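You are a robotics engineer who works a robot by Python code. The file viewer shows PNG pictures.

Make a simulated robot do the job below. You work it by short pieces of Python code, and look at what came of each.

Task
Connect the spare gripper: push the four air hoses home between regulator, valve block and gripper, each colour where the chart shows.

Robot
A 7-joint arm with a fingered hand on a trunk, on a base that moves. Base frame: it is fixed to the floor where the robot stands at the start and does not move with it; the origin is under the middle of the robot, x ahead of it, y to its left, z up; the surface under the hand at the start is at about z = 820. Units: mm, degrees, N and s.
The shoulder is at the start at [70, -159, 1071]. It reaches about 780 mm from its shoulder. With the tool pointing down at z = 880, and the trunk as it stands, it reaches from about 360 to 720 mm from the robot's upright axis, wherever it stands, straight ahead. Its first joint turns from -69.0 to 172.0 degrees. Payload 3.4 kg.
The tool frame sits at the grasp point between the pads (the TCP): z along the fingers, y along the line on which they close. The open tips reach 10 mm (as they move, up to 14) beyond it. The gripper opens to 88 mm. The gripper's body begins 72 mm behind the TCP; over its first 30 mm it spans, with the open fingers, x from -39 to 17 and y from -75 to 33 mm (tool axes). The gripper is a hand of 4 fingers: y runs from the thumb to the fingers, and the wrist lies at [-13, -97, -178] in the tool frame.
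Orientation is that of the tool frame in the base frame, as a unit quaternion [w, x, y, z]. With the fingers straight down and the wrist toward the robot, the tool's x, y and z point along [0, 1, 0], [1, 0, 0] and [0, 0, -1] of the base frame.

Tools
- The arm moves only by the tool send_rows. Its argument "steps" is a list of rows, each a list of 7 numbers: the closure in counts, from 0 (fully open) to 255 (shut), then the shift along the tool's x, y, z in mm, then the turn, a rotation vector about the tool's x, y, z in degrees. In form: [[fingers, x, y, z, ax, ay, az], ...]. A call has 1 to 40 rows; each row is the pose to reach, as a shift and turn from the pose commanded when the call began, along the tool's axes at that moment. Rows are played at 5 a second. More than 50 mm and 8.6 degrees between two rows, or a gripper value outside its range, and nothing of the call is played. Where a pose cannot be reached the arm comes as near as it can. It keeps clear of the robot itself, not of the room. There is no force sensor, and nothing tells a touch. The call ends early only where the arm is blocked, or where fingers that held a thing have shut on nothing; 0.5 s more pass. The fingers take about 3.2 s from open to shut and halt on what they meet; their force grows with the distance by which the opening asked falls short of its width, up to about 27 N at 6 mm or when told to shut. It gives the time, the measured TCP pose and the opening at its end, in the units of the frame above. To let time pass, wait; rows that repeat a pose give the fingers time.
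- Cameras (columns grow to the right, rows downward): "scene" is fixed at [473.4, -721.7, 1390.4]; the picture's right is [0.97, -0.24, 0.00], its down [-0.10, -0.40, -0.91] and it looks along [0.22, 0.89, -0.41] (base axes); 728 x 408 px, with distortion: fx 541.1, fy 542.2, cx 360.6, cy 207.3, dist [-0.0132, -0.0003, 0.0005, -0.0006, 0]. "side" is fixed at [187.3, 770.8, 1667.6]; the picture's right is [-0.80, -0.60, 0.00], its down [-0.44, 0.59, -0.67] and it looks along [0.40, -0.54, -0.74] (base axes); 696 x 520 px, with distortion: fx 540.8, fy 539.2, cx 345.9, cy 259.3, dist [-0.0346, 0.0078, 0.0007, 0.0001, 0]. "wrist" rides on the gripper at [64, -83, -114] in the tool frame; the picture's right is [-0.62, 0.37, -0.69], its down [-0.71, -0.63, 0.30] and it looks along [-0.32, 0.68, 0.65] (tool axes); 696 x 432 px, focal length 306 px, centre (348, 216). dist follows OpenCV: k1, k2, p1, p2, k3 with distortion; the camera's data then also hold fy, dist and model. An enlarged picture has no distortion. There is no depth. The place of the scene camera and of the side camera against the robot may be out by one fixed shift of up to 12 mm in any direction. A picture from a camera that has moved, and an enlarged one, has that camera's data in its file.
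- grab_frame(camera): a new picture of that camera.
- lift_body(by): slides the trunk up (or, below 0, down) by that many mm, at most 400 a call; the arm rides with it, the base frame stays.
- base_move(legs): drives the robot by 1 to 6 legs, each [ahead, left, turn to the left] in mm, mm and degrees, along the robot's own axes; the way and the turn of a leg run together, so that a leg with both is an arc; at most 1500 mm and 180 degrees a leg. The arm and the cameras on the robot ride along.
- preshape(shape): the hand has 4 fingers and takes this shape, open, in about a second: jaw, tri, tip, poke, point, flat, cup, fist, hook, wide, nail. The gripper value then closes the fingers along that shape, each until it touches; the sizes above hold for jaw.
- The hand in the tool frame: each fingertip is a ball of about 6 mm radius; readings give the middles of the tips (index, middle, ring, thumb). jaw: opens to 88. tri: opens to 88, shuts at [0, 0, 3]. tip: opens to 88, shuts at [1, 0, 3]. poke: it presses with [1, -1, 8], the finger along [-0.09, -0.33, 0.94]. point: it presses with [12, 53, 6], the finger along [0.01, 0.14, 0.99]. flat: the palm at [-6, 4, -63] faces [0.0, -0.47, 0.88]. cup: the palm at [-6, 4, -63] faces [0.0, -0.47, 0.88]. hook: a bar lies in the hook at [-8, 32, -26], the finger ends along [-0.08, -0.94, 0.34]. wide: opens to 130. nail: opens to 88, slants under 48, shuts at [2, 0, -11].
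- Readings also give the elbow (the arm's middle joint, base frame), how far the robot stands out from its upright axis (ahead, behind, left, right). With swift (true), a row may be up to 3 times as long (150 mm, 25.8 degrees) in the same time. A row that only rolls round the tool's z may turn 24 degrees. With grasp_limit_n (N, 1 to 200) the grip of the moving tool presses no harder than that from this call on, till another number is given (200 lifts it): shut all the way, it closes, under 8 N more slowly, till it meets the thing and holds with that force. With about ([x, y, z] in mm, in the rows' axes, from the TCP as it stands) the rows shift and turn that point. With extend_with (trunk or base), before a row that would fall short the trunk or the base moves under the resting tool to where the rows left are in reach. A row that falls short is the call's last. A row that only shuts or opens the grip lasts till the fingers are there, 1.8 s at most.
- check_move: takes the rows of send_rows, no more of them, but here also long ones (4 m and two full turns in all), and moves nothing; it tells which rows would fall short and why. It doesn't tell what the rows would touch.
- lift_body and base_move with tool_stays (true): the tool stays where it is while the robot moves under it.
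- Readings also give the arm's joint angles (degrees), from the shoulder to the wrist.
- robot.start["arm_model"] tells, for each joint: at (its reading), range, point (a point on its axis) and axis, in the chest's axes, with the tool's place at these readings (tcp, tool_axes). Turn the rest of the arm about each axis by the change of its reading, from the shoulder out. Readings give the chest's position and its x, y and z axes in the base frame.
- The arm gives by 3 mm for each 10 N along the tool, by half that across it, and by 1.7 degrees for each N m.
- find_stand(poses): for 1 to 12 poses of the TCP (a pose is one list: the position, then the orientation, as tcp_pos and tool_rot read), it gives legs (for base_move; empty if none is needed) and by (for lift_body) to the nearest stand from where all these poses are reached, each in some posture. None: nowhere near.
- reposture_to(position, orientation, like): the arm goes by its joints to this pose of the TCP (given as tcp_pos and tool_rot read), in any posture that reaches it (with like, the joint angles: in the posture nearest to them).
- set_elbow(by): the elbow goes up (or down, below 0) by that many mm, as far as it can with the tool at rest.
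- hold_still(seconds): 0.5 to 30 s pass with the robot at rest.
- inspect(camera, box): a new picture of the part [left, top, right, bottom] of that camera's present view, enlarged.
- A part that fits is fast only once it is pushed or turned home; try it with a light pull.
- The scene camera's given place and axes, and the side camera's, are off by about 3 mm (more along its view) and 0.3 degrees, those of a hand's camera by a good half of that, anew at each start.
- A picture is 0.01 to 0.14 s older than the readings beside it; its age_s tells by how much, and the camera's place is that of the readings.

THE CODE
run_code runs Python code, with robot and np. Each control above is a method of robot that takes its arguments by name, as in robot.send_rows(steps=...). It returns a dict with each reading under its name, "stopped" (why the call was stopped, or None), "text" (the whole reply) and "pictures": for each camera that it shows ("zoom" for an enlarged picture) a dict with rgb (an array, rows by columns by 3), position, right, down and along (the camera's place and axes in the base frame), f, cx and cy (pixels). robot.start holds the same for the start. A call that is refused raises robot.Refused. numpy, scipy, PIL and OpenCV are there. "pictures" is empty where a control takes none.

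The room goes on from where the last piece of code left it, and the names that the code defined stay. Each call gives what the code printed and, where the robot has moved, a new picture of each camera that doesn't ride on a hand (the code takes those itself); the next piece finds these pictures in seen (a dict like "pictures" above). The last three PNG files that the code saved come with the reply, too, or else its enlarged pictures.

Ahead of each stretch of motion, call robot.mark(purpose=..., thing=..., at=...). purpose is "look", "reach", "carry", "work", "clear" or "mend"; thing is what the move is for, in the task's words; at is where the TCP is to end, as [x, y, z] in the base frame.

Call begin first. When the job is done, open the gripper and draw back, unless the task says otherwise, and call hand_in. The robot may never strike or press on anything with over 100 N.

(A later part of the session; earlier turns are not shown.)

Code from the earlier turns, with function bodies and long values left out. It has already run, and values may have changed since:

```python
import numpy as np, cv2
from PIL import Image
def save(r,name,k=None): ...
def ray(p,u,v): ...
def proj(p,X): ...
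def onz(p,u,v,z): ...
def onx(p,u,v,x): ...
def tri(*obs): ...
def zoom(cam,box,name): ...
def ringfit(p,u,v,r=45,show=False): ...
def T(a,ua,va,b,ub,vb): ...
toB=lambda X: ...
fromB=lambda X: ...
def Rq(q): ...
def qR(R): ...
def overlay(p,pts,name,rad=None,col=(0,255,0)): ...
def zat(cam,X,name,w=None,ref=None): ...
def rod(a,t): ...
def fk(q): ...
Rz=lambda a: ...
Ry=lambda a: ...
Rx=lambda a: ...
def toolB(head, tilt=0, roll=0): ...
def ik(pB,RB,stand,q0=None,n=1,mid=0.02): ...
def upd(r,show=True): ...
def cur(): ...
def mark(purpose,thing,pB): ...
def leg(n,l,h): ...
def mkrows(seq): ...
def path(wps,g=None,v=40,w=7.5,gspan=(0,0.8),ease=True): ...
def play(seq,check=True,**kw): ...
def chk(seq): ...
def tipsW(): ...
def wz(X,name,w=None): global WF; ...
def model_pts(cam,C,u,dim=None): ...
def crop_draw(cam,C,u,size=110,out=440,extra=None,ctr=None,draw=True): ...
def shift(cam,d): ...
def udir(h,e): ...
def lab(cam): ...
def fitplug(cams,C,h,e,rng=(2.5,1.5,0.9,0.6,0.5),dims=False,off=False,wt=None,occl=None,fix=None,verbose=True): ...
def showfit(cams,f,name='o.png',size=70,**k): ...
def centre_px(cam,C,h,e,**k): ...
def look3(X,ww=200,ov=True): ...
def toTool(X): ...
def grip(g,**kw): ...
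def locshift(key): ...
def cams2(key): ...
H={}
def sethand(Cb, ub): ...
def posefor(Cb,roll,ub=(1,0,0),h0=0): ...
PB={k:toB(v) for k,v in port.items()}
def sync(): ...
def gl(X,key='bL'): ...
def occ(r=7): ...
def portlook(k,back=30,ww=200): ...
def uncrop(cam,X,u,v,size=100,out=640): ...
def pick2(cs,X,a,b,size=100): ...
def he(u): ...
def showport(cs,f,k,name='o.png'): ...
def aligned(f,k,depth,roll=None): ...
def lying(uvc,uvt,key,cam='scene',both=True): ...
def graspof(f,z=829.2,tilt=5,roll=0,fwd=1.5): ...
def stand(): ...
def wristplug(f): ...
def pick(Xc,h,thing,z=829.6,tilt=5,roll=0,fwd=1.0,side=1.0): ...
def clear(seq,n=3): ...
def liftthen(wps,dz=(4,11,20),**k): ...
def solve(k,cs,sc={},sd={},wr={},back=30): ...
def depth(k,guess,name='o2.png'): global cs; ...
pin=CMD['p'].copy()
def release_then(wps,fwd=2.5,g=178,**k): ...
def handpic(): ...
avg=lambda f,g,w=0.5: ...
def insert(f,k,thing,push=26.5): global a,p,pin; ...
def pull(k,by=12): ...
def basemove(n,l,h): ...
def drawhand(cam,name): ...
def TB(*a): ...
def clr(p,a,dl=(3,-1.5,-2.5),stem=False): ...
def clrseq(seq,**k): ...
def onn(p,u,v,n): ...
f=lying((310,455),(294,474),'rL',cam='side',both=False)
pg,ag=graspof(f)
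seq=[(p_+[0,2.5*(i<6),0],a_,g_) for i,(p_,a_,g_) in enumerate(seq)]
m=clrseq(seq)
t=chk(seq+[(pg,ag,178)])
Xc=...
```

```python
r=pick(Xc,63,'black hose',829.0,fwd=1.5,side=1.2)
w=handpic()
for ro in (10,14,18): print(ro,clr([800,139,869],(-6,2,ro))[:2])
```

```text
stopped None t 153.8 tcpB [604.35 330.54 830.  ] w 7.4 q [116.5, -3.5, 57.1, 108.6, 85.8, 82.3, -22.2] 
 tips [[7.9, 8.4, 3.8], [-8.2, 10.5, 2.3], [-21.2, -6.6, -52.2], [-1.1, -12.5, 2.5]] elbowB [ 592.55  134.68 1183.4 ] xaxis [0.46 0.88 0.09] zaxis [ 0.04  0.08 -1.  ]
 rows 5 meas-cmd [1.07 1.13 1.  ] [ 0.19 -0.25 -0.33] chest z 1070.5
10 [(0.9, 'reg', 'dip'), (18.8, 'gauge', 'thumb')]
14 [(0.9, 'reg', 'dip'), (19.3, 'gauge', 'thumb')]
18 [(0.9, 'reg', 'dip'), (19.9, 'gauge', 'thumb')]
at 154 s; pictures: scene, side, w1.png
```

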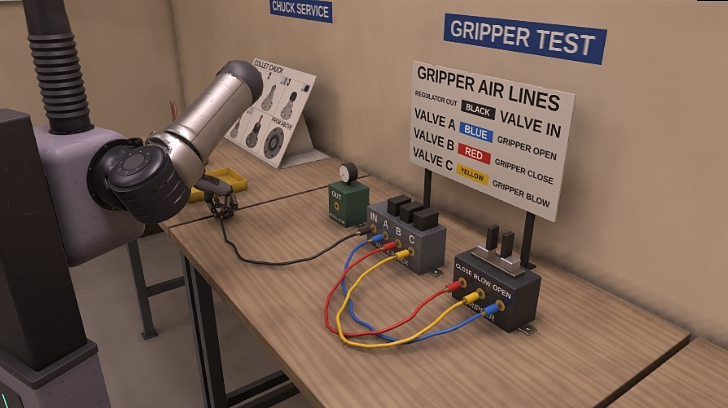

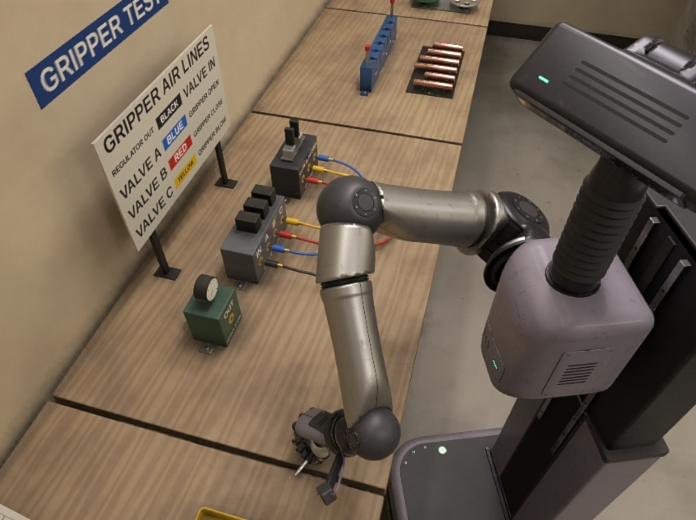

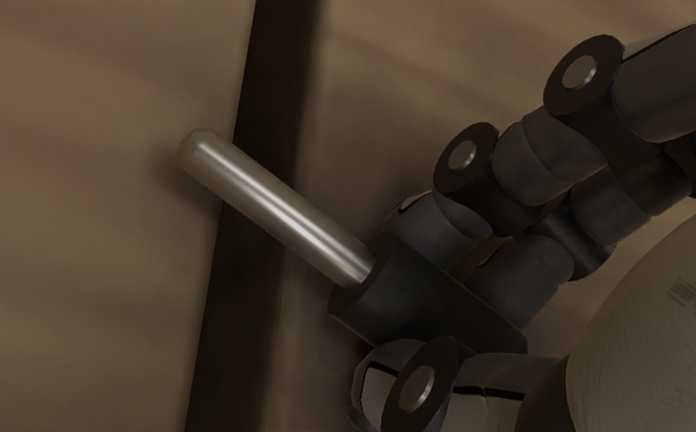

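```python
DL=np.array([3.3,-1.5,-2.2]);H.update(c=np.array([0.3,-3.3,4.8]),u=np.array([0.993,-0.105,0.035]))
p,a=posefor(PB['OUT']+DL-[42.8+11,0,0],17);print(p,a)
seq=liftthen([([690,255,874],[32,4,8]),([p[0]-16,p[1]+10,p[2]+2],[a[0]+5,a[1],16]),(p,a)],v=32,w=8)
if clrseq(seq,stem=True)>6:
    mark('carry','black hose',p); r=play(seq); cs=portlook('OUT')
```

```text
[759.92 136.34 868.88] [-6.31  0.17 17.  ]
[((8.6, 'reg', 'stem'), 13), ((19.1, 'reg', 'stem'), 12), ((33.8, 'reg', 'stem'), 11), ((49.6, 'reg', 'stem'), 10)]
stopped None t 158.0 tcpB [760.27 138.19 868.5 ] w 6.8 q [119.7, 37.8, 49.2, 97.7, 106.7, 86.5, -13.5] 
 tips [[7.9, 8.4, 3.8], [-8.2, 10.5, 2.3], [-21.0, -3.8, -54.6], [-0.2, -12.8, 3.5]] elbowB [ 626.04  -61.13 1173.4 ] xaxis [ 0.99 -0.11  0.  ] zaxis [ 0.04  0.29 -0.95]
 rows 14 meas-cmd [ 0.36  1.85 -0.38] [ 0.26 -0.07 -0.12] chest z 1072.3
at 158 s; pictures: scene, side, h2.png, w1.png, o.png
```

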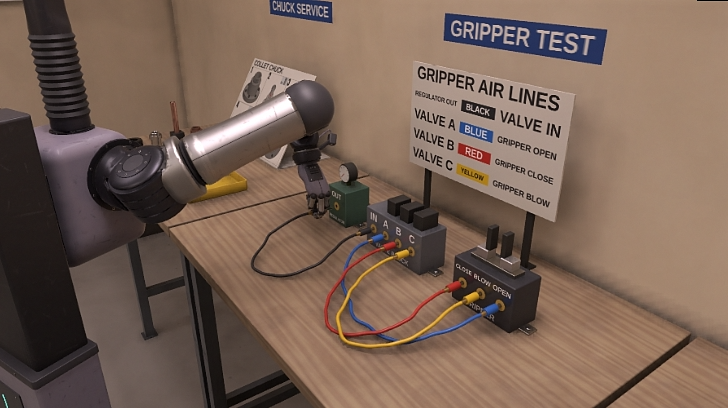

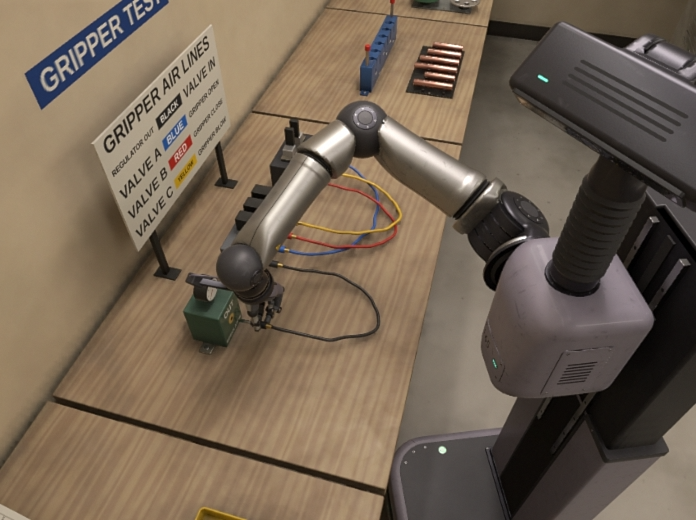

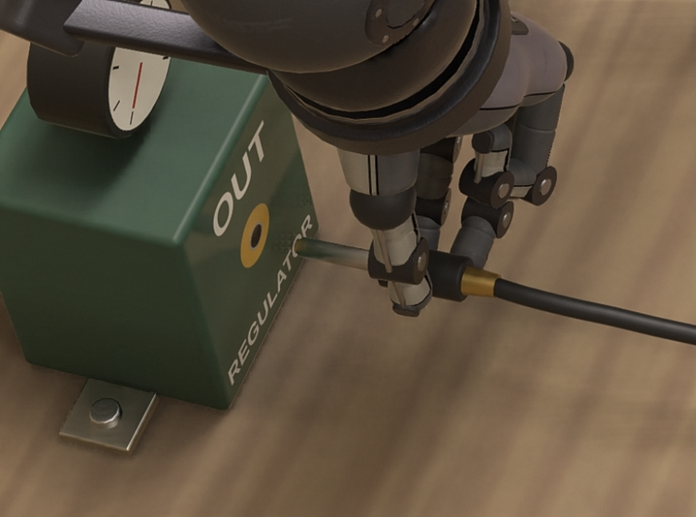

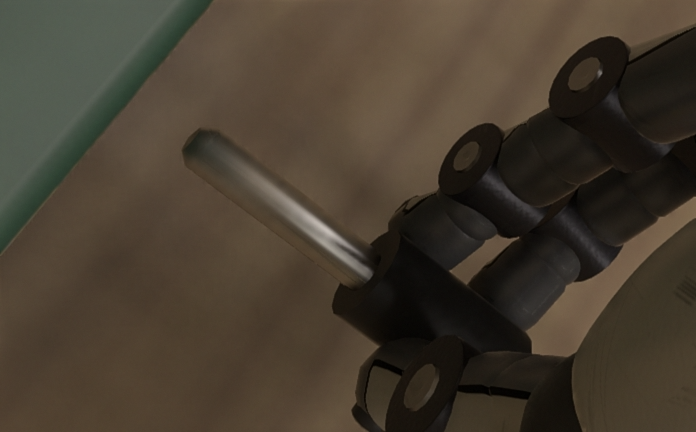

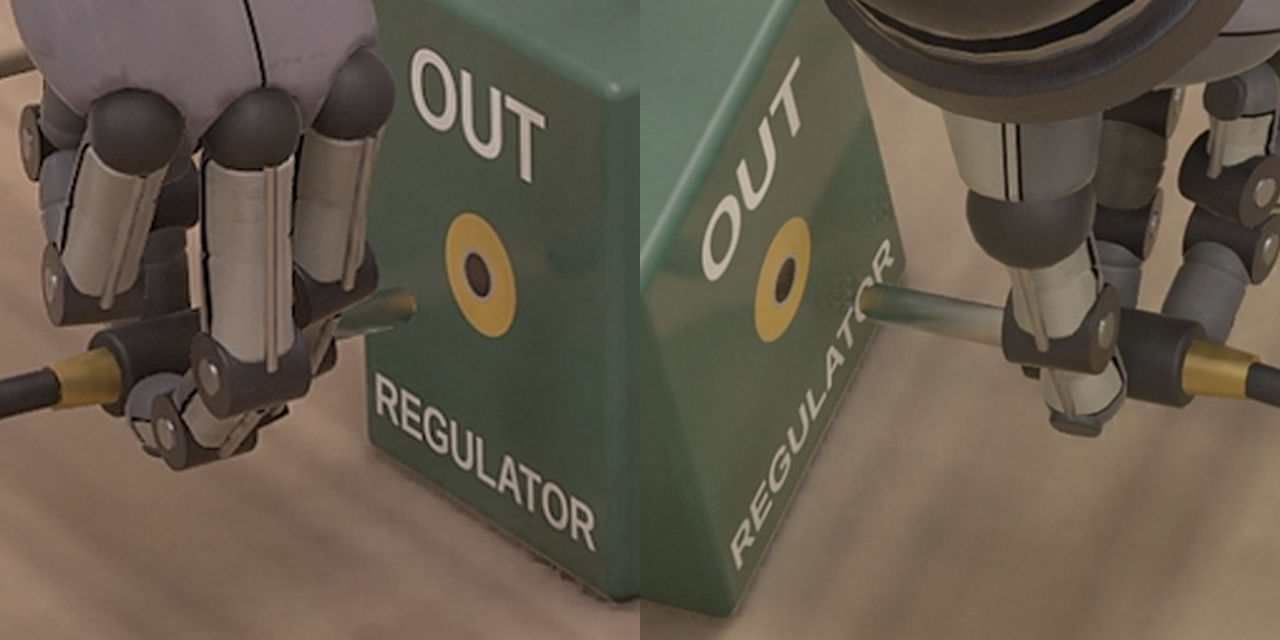

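```python
f=solve('OUT',cs,{'fer':(53,387),'tip':(399,307)},{'tip':(877,303),'fer':(1251,380)},{'tip':(206,151),'face':(367,274)})
```

```text
cost 7.41 wrist shift [-3.36 -2.07 -4.51] sd h,e [0.26 0.29]
tip-port [-12.66  -0.46  -1.43] ctr-port [-55.42  -0.31   0.46] h,e -0.20127641660173434 -2.5321094520503222
at 158 s; pictures: o.png, o2.png
```

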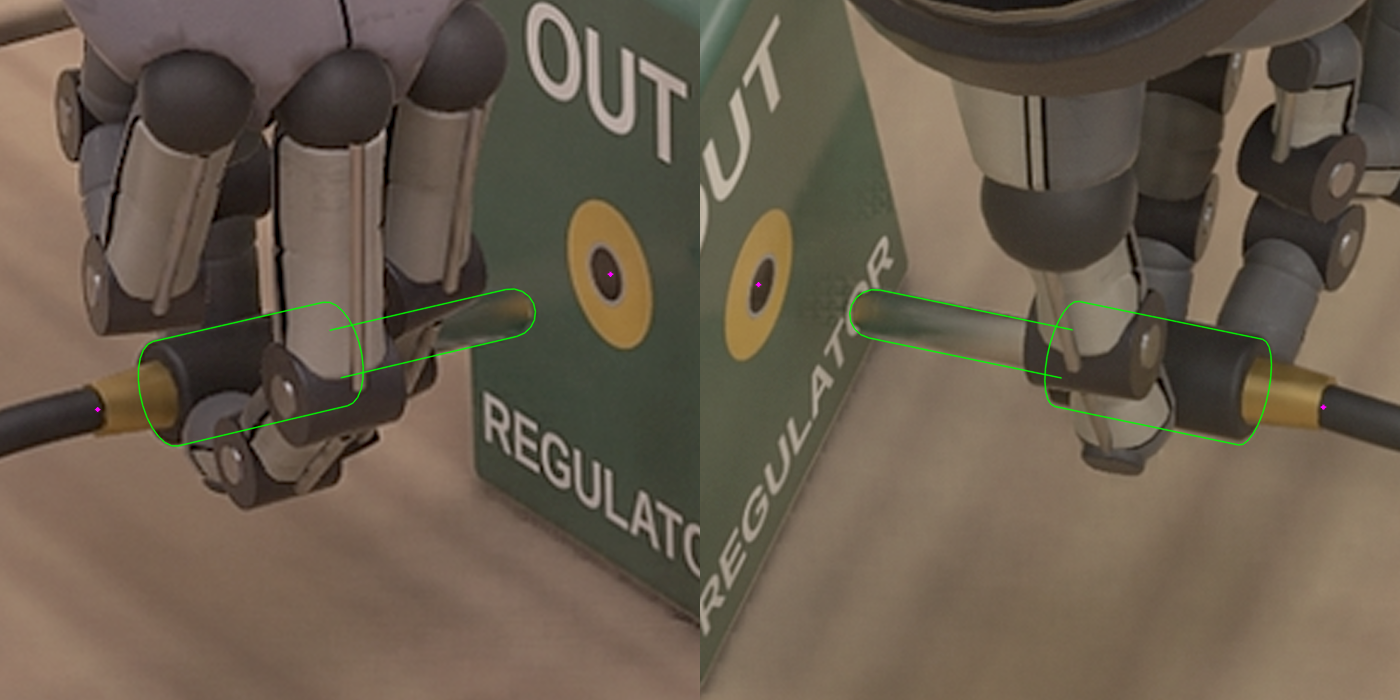

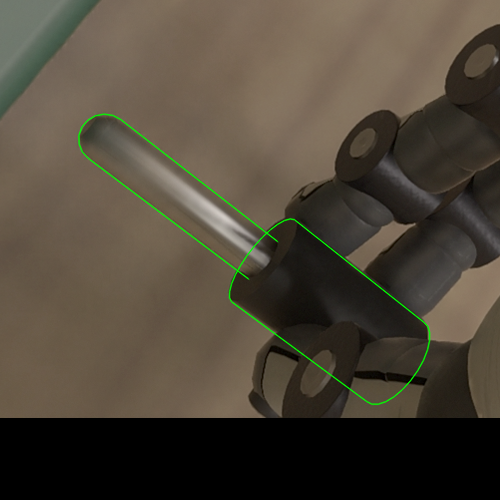

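```python
if insert(f,'OUT','black hose',27):
    Image.open('o.png').save('o5.png')
    g=pull('OUT',12)
    Image.open('o5.png').save('o6.png')
```

```text
in hand {'c': array([-1.27, -2.97,  4.21]), 'u': array([ 0.99, -0.09,  0.08])}
stopped None t 159.4 tcpB [779.28 137.02 869.5 ] w 6.8 q [119.3, 36.9, 48.7, 95.2, 104.5, 85.3, -14.6] 
 tips [[7.9, 8.4, 3.8], [-8.2, 10.5, 2.3], [-21.0, -3.8, -54.6], [-0.2, -12.8, 3.5]] elbowB [ 628.49  -62.53 1171.2 ] xaxis [ 0.99 -0.11  0.05] zaxis [ 0.08  0.29 -0.95]
 rows 6 meas-cmd [-0.14  0.36  1.02] [ 0.26 -0.05  0.12] chest z 1072.3
tip-port [ 6.02 -0.32  0.73] ctr-port [-36.78  -0.32   0.73] h,e 0.0 0.0
stopped None t 160.9 tcpB [794.82 137.44 867.9 ] w 7.1 q [117.5, 35.3, 48.9, 89.8, 105.0, 85.5, -18.2] 
 tips [[7.4, 7.9, 4.6], [-8.2, 10.5, 2.3], [-21.0, -3.8, -54.6], [-1.9, -13.3, 2.8]] elbowB [ 632.28  -51.87 1162.8 ] xaxis [ 0.99 -0.1   0.04] zaxis [ 0.07  0.29 -0.95]
 rows 6 meas-cmd [-4.59  0.32 -0.21] [0.08 0.21 0.27] chest z 1072.0
tip-port [19.31  0.01 -0.16] ctr-port [-23.49   0.01  -0.16] h,e 0.0 0.0
stopped None t 162.3 tcpB [789.84 138.44 867.9 ] w 7.0 q [118.5, 36.1, 48.7, 92.6, 104.5, 85.2, -16.1] 
 tips [[7.4, 7.9, 4.6], [-8.2, 10.5, 2.3], [-21.0, -3.8, -54.6], [1.2, -12.7, 3.2]] elbowB [ 629.38  -56.21 1169.  ] xaxis [ 0.99 -0.11  0.05] zaxis [ 0.08  0.29 -0.95]
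 rows 4 meas-cmd [ 2.43  1.32 -0.21] [ 0.34 -0.18  0.11] chest z 1071.0
tip-port [20.88  0.45 -0.66] ctr-port [-21.92   0.45  -0.66] h,e 0.0 0.0
at 162 s; pictures: scene, side, o.png, o3.png, o6.png
```

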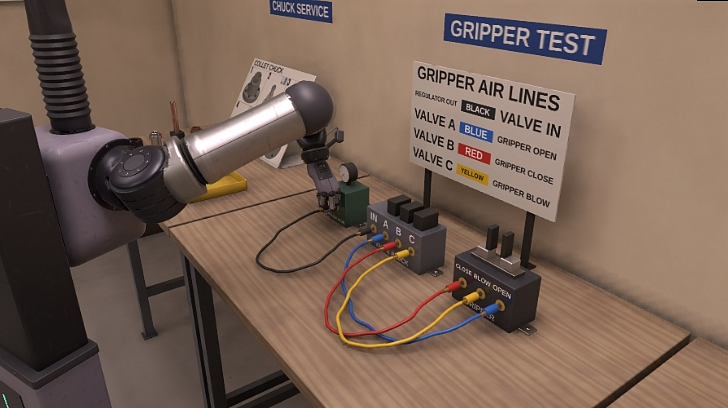

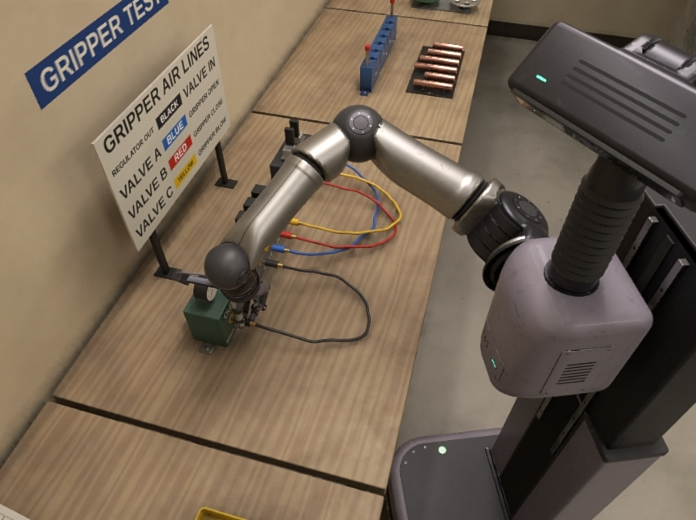

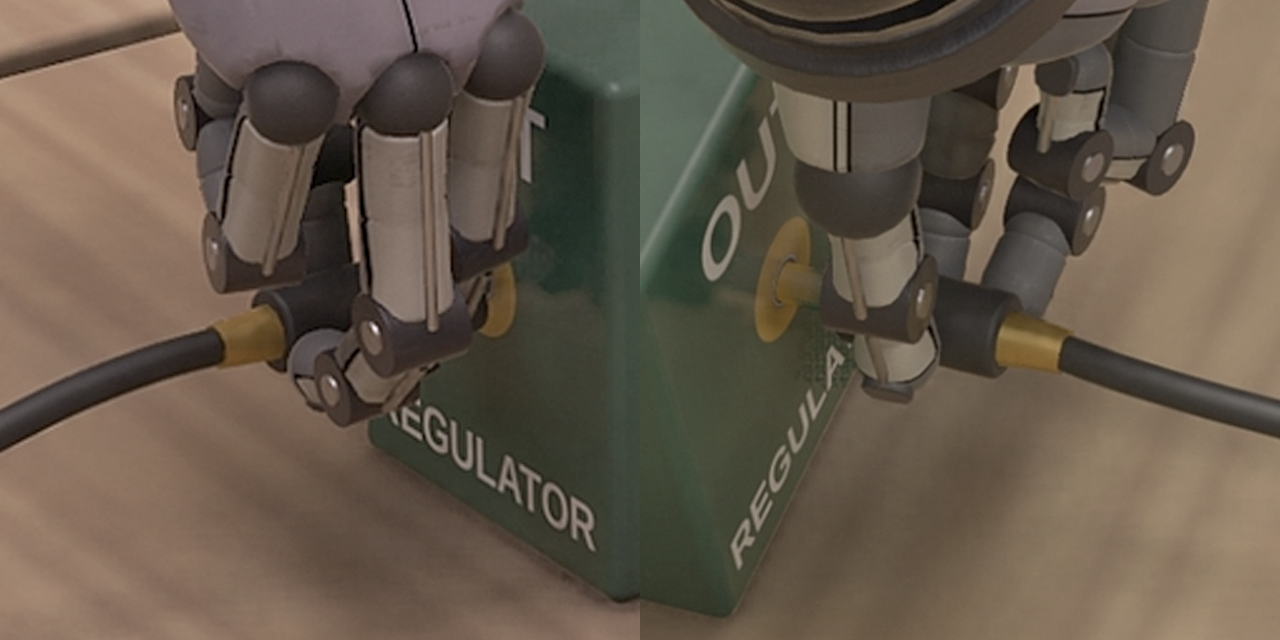

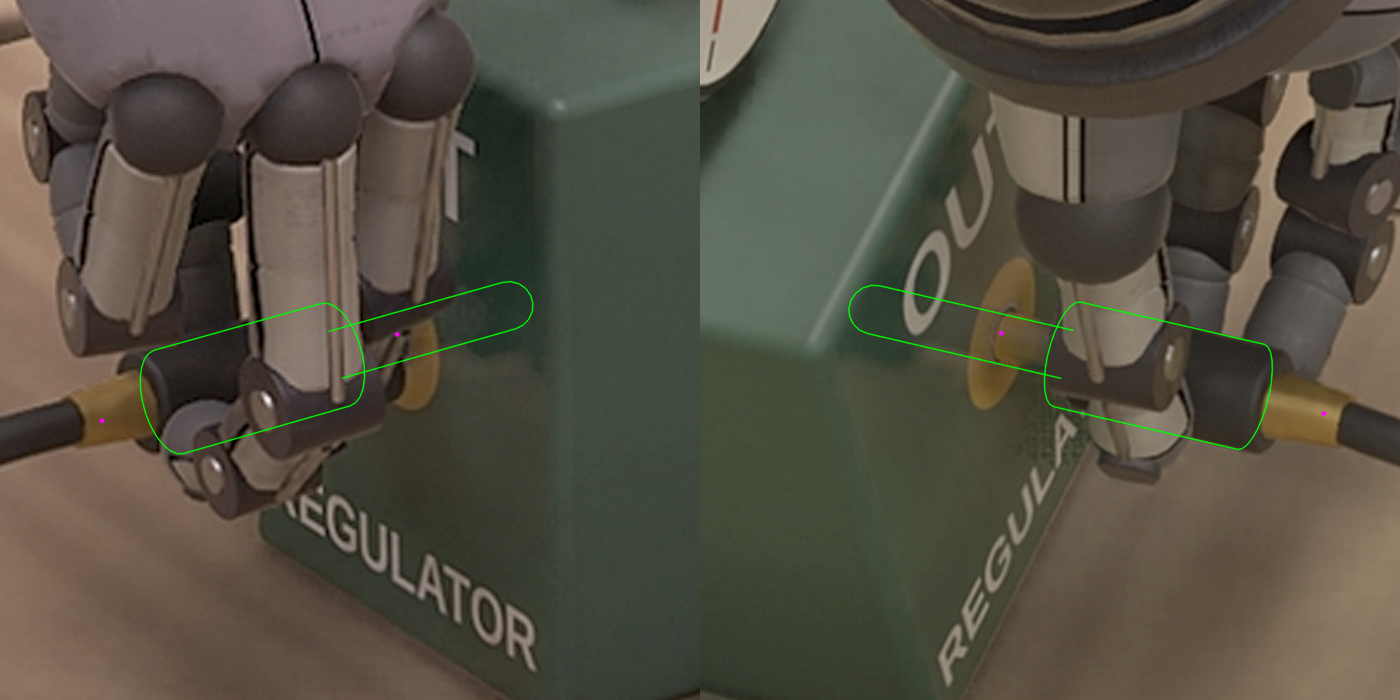

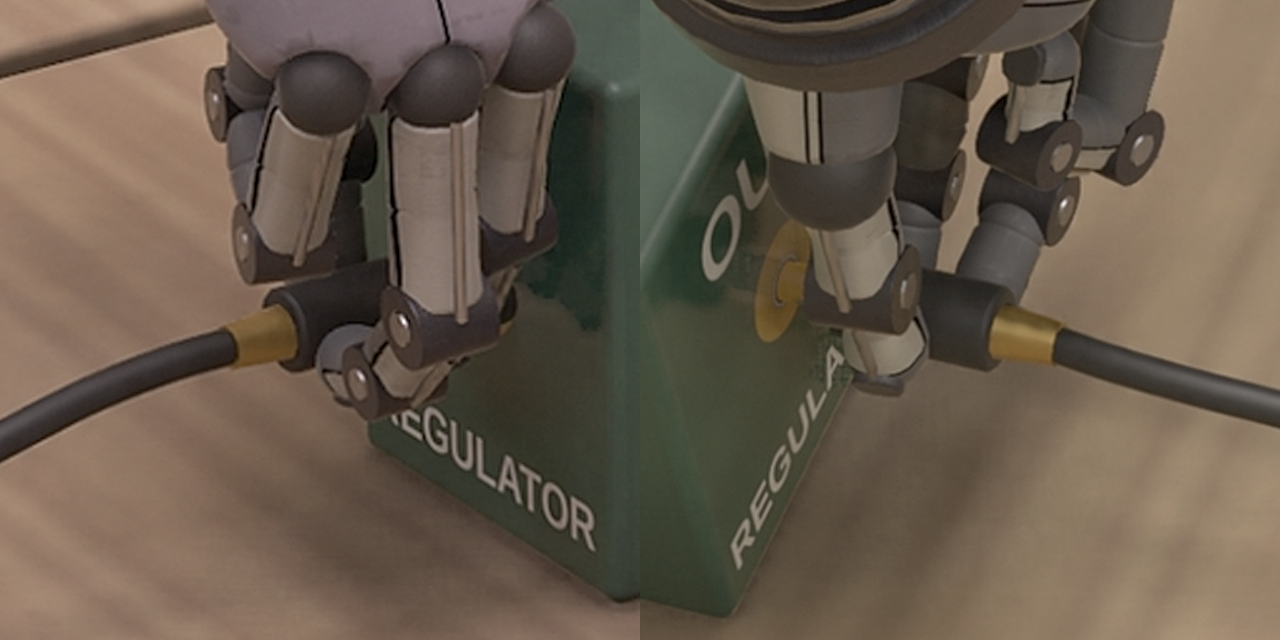

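```python
X=fromB(PB['OUT']-[30,0,0])
for a_,b_ in [((230,347),(1058,345)),((217,344),(1064,353))]:
    P_,e=pick2(cs,X,a_,b_);print(P_-PB['OUT']+[65.5,0,0],e)
def brass(im,x0,x1,y0,y1):
    s=im[y0:y1,x0:x1].astype(float);m=((s[...,0]-s[...,2])/(s[...,0]+1)>0.47)&(s[...,1]/s[...,0]>0.66)
    n,lab_,st_,c=cv2.connectedComponentsWithStats(m.astype(np.uint8));i=1+st_[1:,4].argmax();return c[i]+[x0,y0],st_[i,4]
for n in ('o5.png','o.png'):
    im=np.array(Image.open(n));a_,s1=brass(im,190,330,290,390);b_,s2=brass(im,970,1100,285,395)
    print(n,a_,b_,s1,s2,pick2(cs,X,a_,b_)[0]-PB['OUT'])
X2=fromB(PB['IN']-[30,0,0]);zat('scene',X2,'h1');zat('side',X2,'h2');c2=cams2('IN')
im=np.hstack([crop_draw(c,X2,udir(0,0),100,640,ctr=X2,draw=False) for c in c2]);Image.fromarray(im).save('o7.png')
a_,s1=brass(im,190,330,290,390);b_,s2=brass(im,970,1100,285,395);print('IN',a_,b_,s1,s2,pick2(c2,X2,a_,b_)[0]-PB['IN'])
```

```text
[19.15  0.21 -0.42] [0.01, 0.01]
[17.59  1.59 -0.04] [0.06, 0.06]
o5.png [264.4  339.36] [1023.04  336.79] 3074 2913 [-40.32  -0.03  -0.68]
code93:6: RuntimeWarning: invalid value encountered in divide
  s=im[y0:y1,x0:x1].astype(float);m=((s[...,0]-s[...,2])/(s[...,0]+1)>0.47)&(s[...,1]/s[...,0]>0.66)
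o.png [251.04 339.36] [1029.52  343.98] 3092 3023 [-41.95   1.1   -0.59]
IN [267.35 352.33] [1024.55  348.58] 1788 1673 [-40.21   0.32  -3.03]
at 162 s; pictures: h1.png, h2.png, o7.png
```

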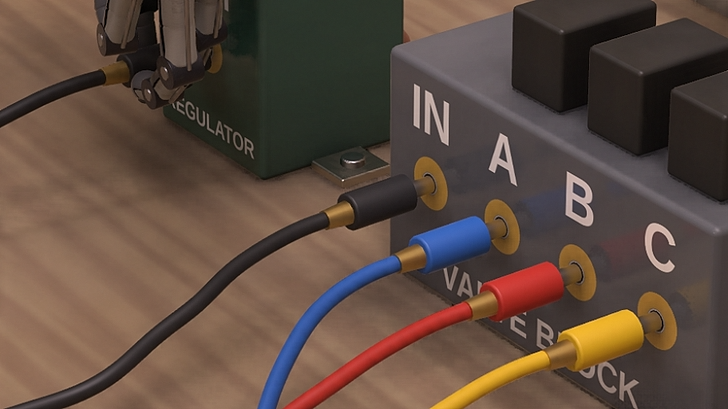

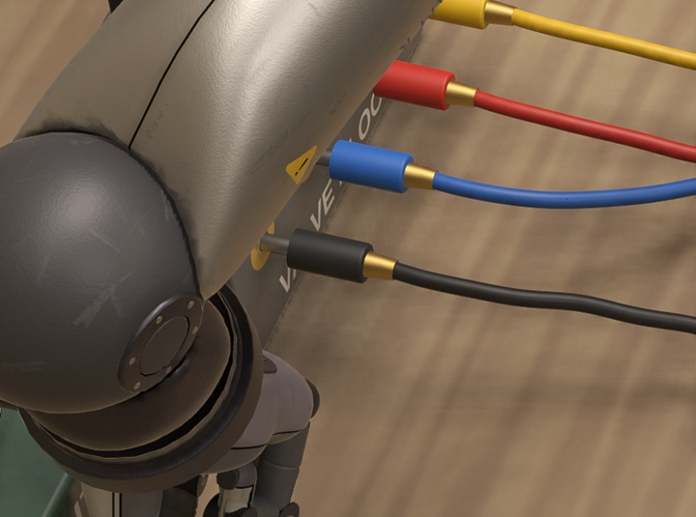

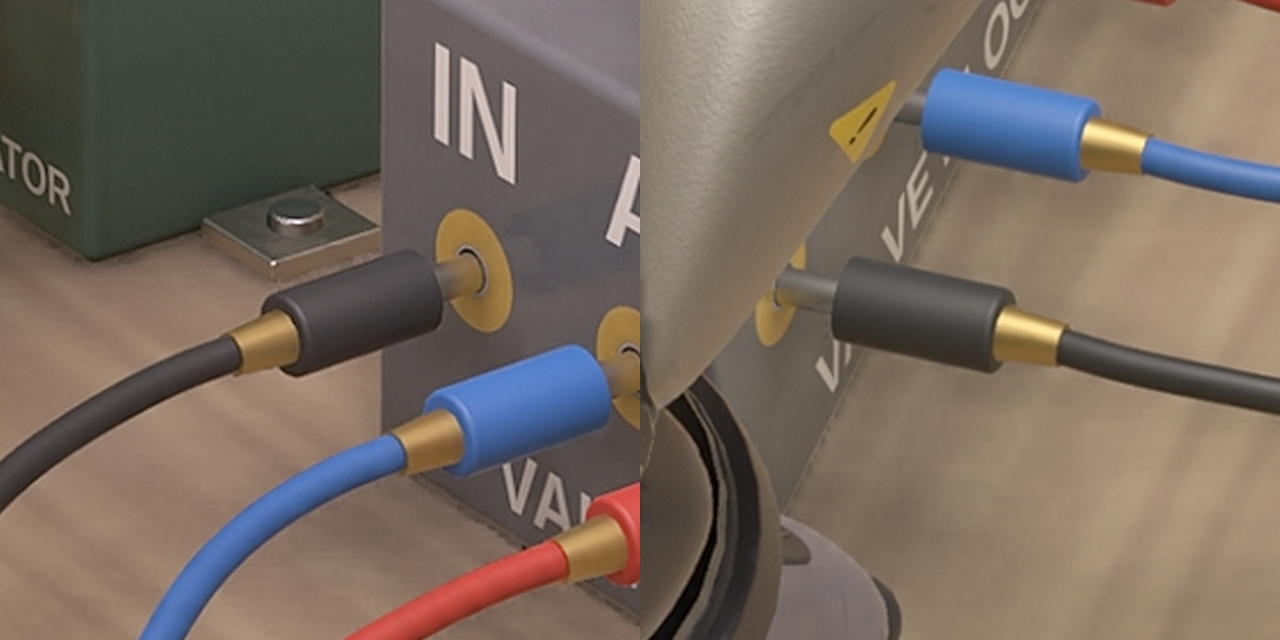

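```python
def ferr(k,name='o7.png'):
    X2=fromB(PB[k]-[30,0,0]);zat('scene',X2,'h1');zat('side',X2,'h2');c2=cams2(k)
    im=np.hstack([crop_draw(c,X2,udir(0,0),100,640,ctr=X2,draw=False) for c in c2]);Image.fromarray(im).save(name)
    with np.errstate(all='ignore'):
        a_,s1=brass(im,190,380,280,390);b_,s2=brass(im,900,1100,275,395)
    print(k,'ferrule',a_,b_,s1,s2,pick2(c2,X2,a_,b_)[0]-PB[k]);return im
mark('work','black hose',pin-[5,0,0])
seq=[(pin+[d,0,0],a,255) for d in (-11,-10,-8.5,-6,-3.5,-1,1,2.5,3.5)]
r=play(seq,grasp_limit_n=22)
im=ferr('OUT')
```

```text
stopped None t 164.5 tcpB [796.13 138.32 868.8 ] w 4.6 q [117.4, 35.1, 48.8, 89.2, 105.1, 85.6, -18.7] 
 tips [[5.1, 7.5, 3.9], [-8.1, 9.5, 2.3], [-21.0, -3.8, -54.6], [-3.2, -12.2, 2.2]] elbowB [ 630.15  -53.72 1165.7 ] xaxis [ 0.99 -0.1   0.04] zaxis [ 0.07  0.29 -0.95]
 rows 9 meas-cmd [-6.78  1.2   0.69] [0.2  0.2  0.16] chest z 1071.5
t: 164.5
tcp_pos: [689.6, 421.2, 868.8]
tool_rot: [-0.151, 0.979, 0.137, 0.001]
grip_width: 4.6
shape: tri
fingertips: [[5.1, 7.5, 3.9], [-8.1, 9.5, 2.3], [-21.0, -3.8, -54.6], [-3.2, -12.2, 2.2]]
joint angles: [117.4, 35.1, 48.8, 89.2, 105.1, 85.6, -18.7]
elbow: [605.8, 181.6, 1165.7]
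joints allow a turn about the tool's z of: [240.0, -310.0]
trunk travel left (down, up): [-694.0, 146.0]
robot x, y, heading: [191.2, 201.0, 43.5]
stands out: [616.0, 252.0, 258.0, 380.0]
chest position: [186.3, 201.7, 1071.5]
chest axes: [[0.7279, 0.6857, 0.0017], [-0.6857, 0.7279, 0.0004], [-0.001, -0.0015, 1.0]]
OUT ferrule [269.8  341.66] [1019.47  335.75] 3124 2757 [-39.54  -0.36  -1.15]
at 164 s; pictures: scene, side, h1.png, h2.png, o7.png
```

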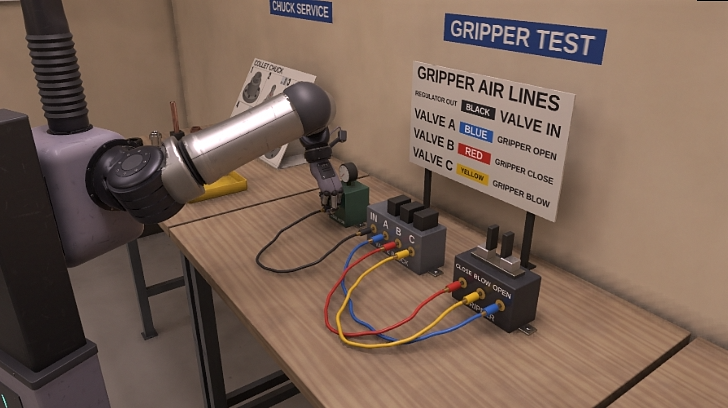

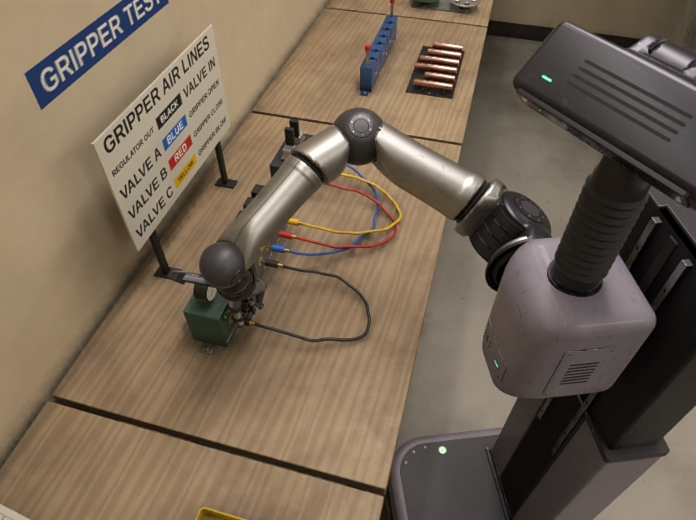

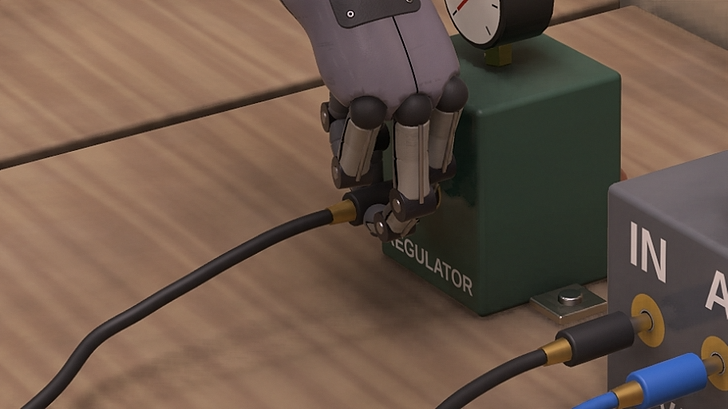

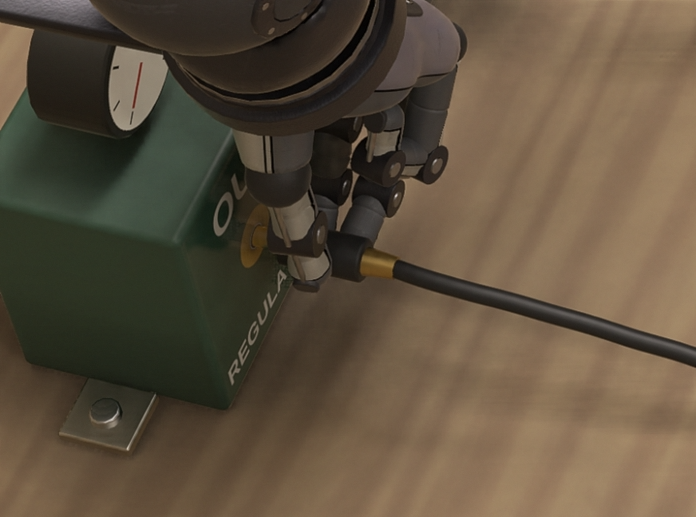

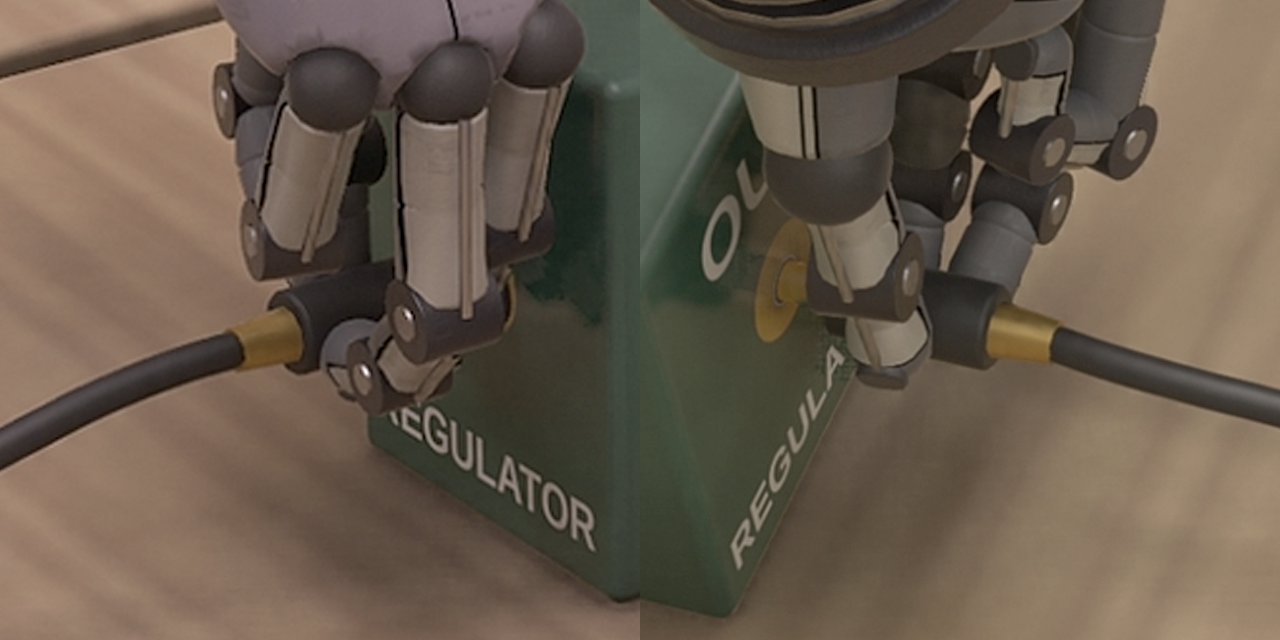

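```python
seq=[(pin+[d,0,0],a,255) for d in (0,-4,-7,-9,-10.5)]
r=play(seq,grasp_limit_n=8)
im=ferr('OUT')
```

```text
stopped None t 165.7 tcpB [791.64 138.37 868.1 ] w 5.6 q [118.4, 35.9, 48.7, 92.0, 104.6, 85.2, -16.5] 
 tips [[9.2, 8.3, 4.4], [-8.0, 10.2, 3.1], [-21.0, -3.8, -54.6], [0.4, -12.7, 3.0]] elbowB [ 630.05  -57.77 1168.  ] xaxis [ 0.99 -0.11  0.05] zaxis [ 0.08  0.29 -0.95]
 rows 5 meas-cmd [ 2.73  1.26 -0.01] [ 0.23 -0.16  0.11] chest z 1071.1
OUT ferrule [267.09 339.94] [1017.51  341.11] 3084 2903 [-39.52   0.58  -1.25]
at 166 s; pictures: scene, side, h1.png, h2.png, o7.png
```

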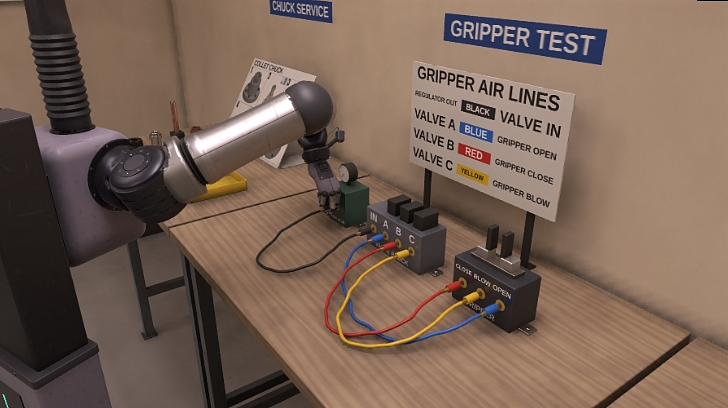

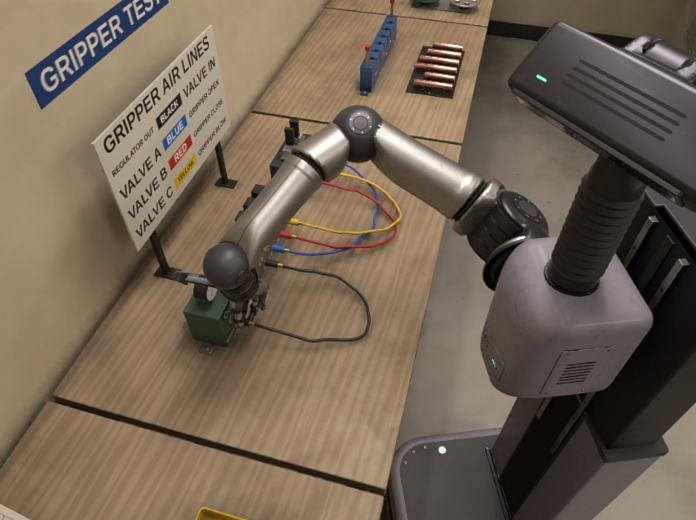

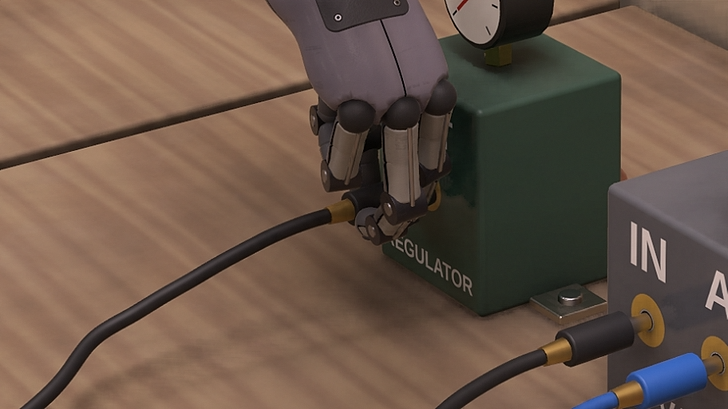

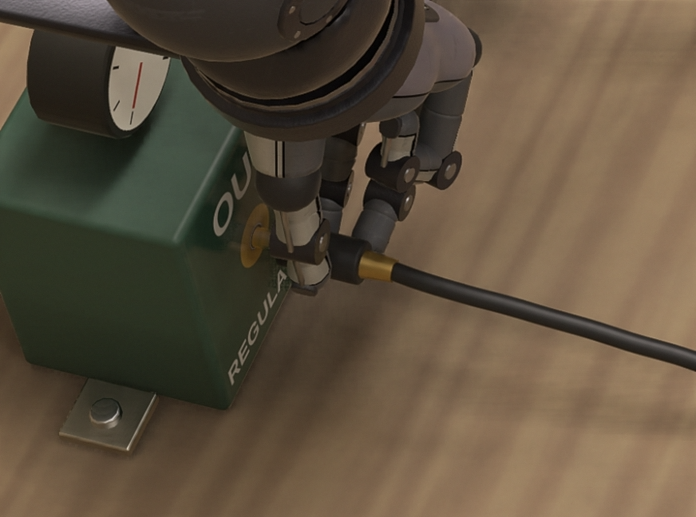

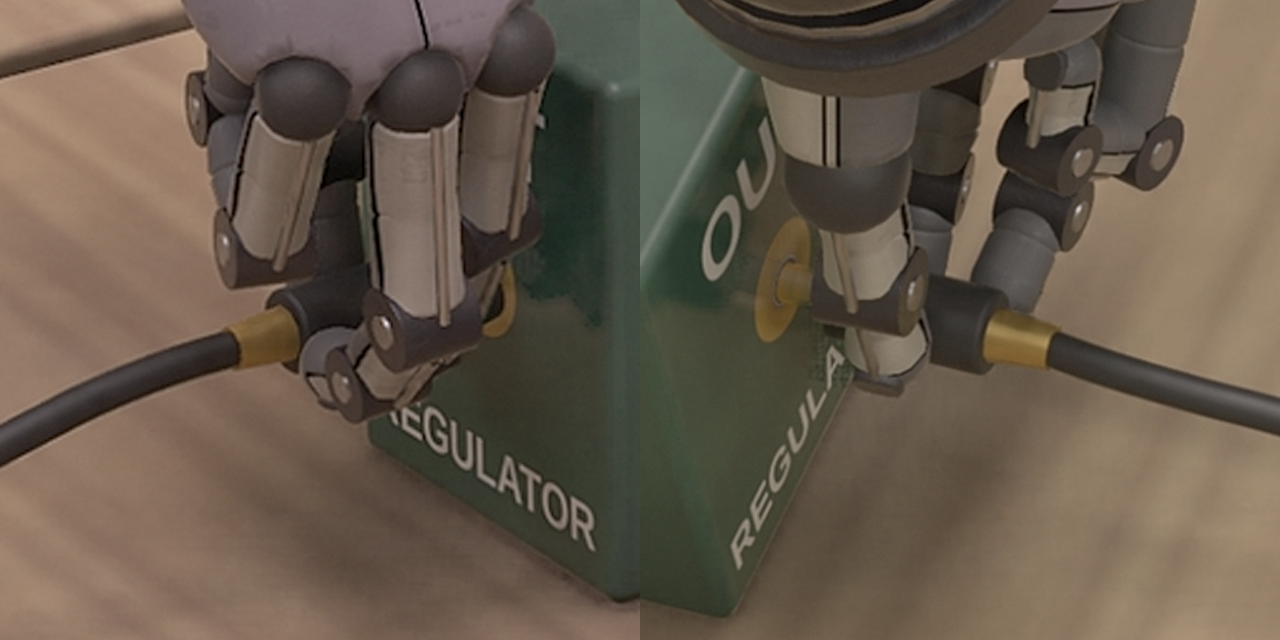

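```python
r=play([(pin+[d,0,0],a,255) for d in (-11.5,-12.4)])
im=ferr('OUT')
```

```text
stopped None t 166.3 tcpB [789.95 138.72 868.5 ] w 4.5 q [118.6, 36.0, 48.7, 92.4, 104.5, 85.2, -16.2] 
 tips [[9.2, 8.3, 4.4], [-8.0, 10.2, 3.1], [-21.0, -3.8, -54.6], [0.4, -12.7, 3.0]] elbowB [ 630.87  -57.34 1168.7 ] xaxis [ 0.99 -0.11  0.05] zaxis [ 0.08  0.29 -0.95]
 rows 2 meas-cmd [2.94 1.6  0.39] [ 0.32 -0.28 -0.02] chest z 1071.1
OUT ferrule [265.19 338.96] [1018.71  341.47] 3059 2904 [-39.79   0.71  -1.06]
at 166 s; pictures: scene, side, h1.png, h2.png, o7.png
```

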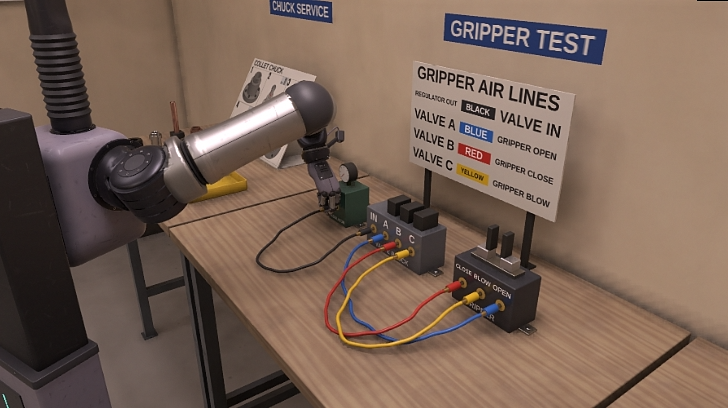

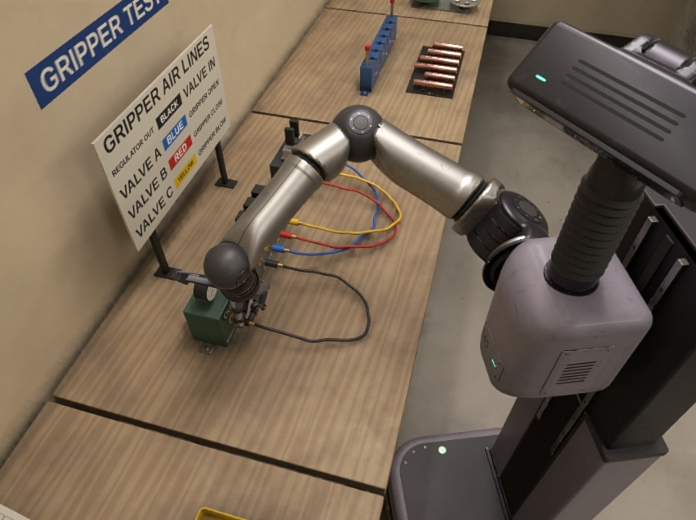

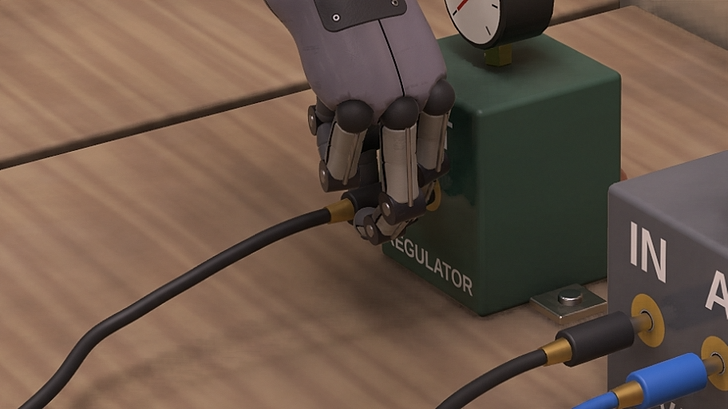

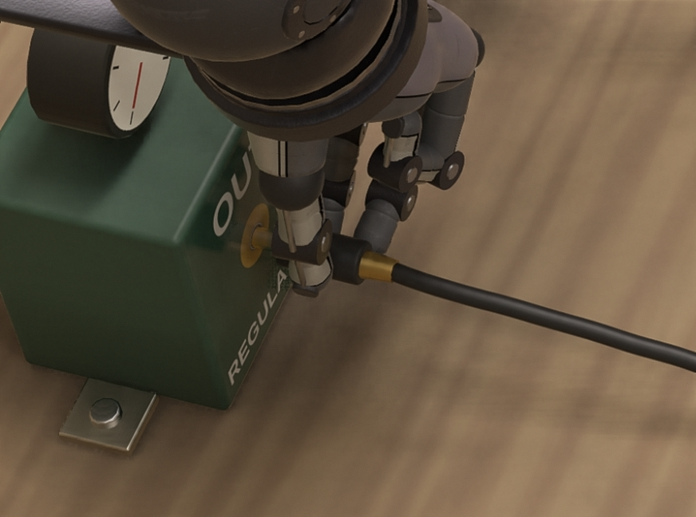

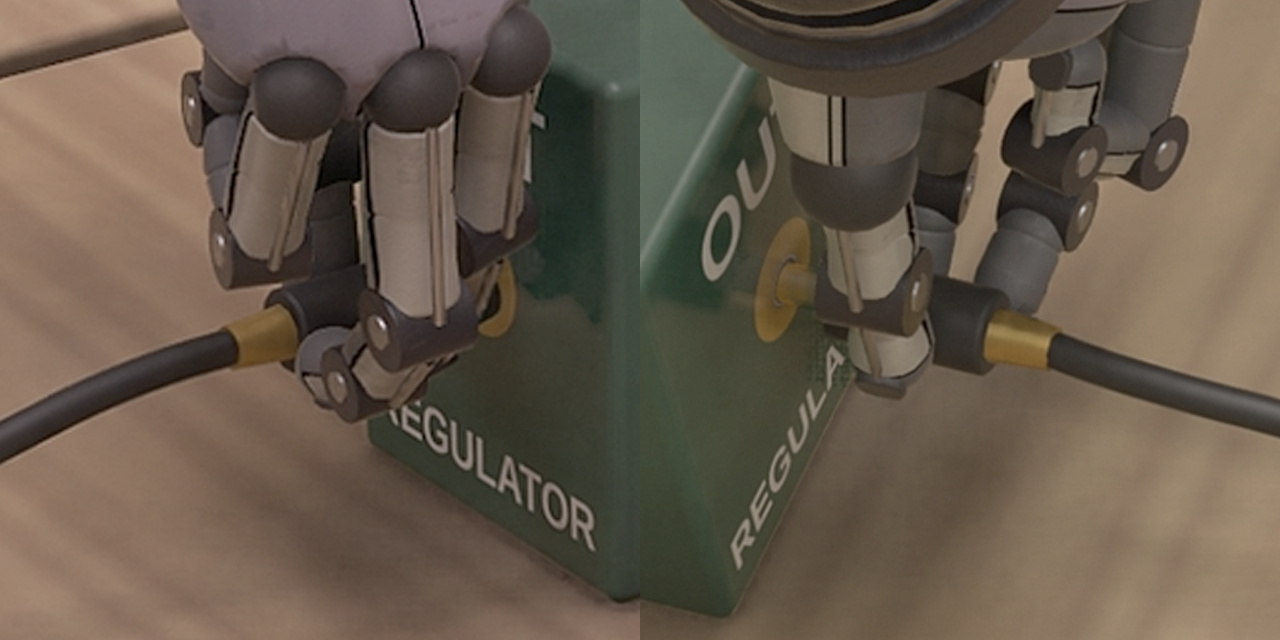

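```python
mark('mend','black hose',pin-[37,0,0])
def ferr(k,name='o7.png',exp=19.5):
    X2=fromB(PB[k]-[30+19.5-exp,0,0]);zat('scene',X2,'h1');zat('side',X2,'h2');c2=cams2(k)
    im=np.hstack([crop_draw(c,X2,udir(0,0),100,640,ctr=X2,draw=False) for c in c2]);Image.fromarray(im).save(name)
    with np.errstate(all='ignore'):
        a_,s1=brass(im,170,380,280,395);b_,s2=brass(im,900,1120,275,400)
    o=pick2(c2,X2,a_,b_)[0]-PB[k]+[59.45,0,0]
    print('>>',k,'ferrule depth',o,s1,s2);return o
for ds in ((-14,-15.5),(-17.5,-19.5)):
    r=play([(pin+[d,0,0],a,255) for d in ds]); o=ferr('OUT',exp=27+ds[-1]+3)
```

```text
stopped None t 167.1 tcpB [786.96 137.97 869.1 ] w 4.4 q [118.8, 36.3, 48.6, 93.4, 104.5, 85.1, -15.5] 
 tips [[9.2, 8.3, 4.4], [-8.0, 10.2, 3.1], [-21.0, -3.8, -54.6], [0.4, -12.7, 3.0]] elbowB [ 627.16  -59.1  1169.5 ] xaxis [ 0.99 -0.11  0.05] zaxis [ 0.08  0.29 -0.95]
 rows 2 meas-cmd [3.05 0.85 0.99] [ 0.32 -0.28 -0.02] chest z 1071.1
>> OUT ferrule depth [15.53  1.02 -1.72] 3044 2819
stopped None t 167.9 tcpB [780.11 138.31 868.8 ] w 5.6 q [119.2, 36.5, 48.6, 94.8, 104.6, 85.2, -14.6] 
 tips [[7.7, 7.5, 4.1], [-6.2, 9.6, 3.3], [-21.0, -3.8, -54.6], [-0.1, -13.6, 4.1]] elbowB [ 627.85  -58.73 1171.8 ] xaxis [ 0.99 -0.11  0.05] zaxis [ 0.08  0.29 -0.95]
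 rows 2 meas-cmd [0.2  1.19 0.69] [ 0.23 -0.16  0.11] chest z 1071.9
>> OUT ferrule depth [ 8.25  2.36 -2.21] 3093 1757
at 168 s; pictures: scene, side, h1.png, h2.png, o7.png
```

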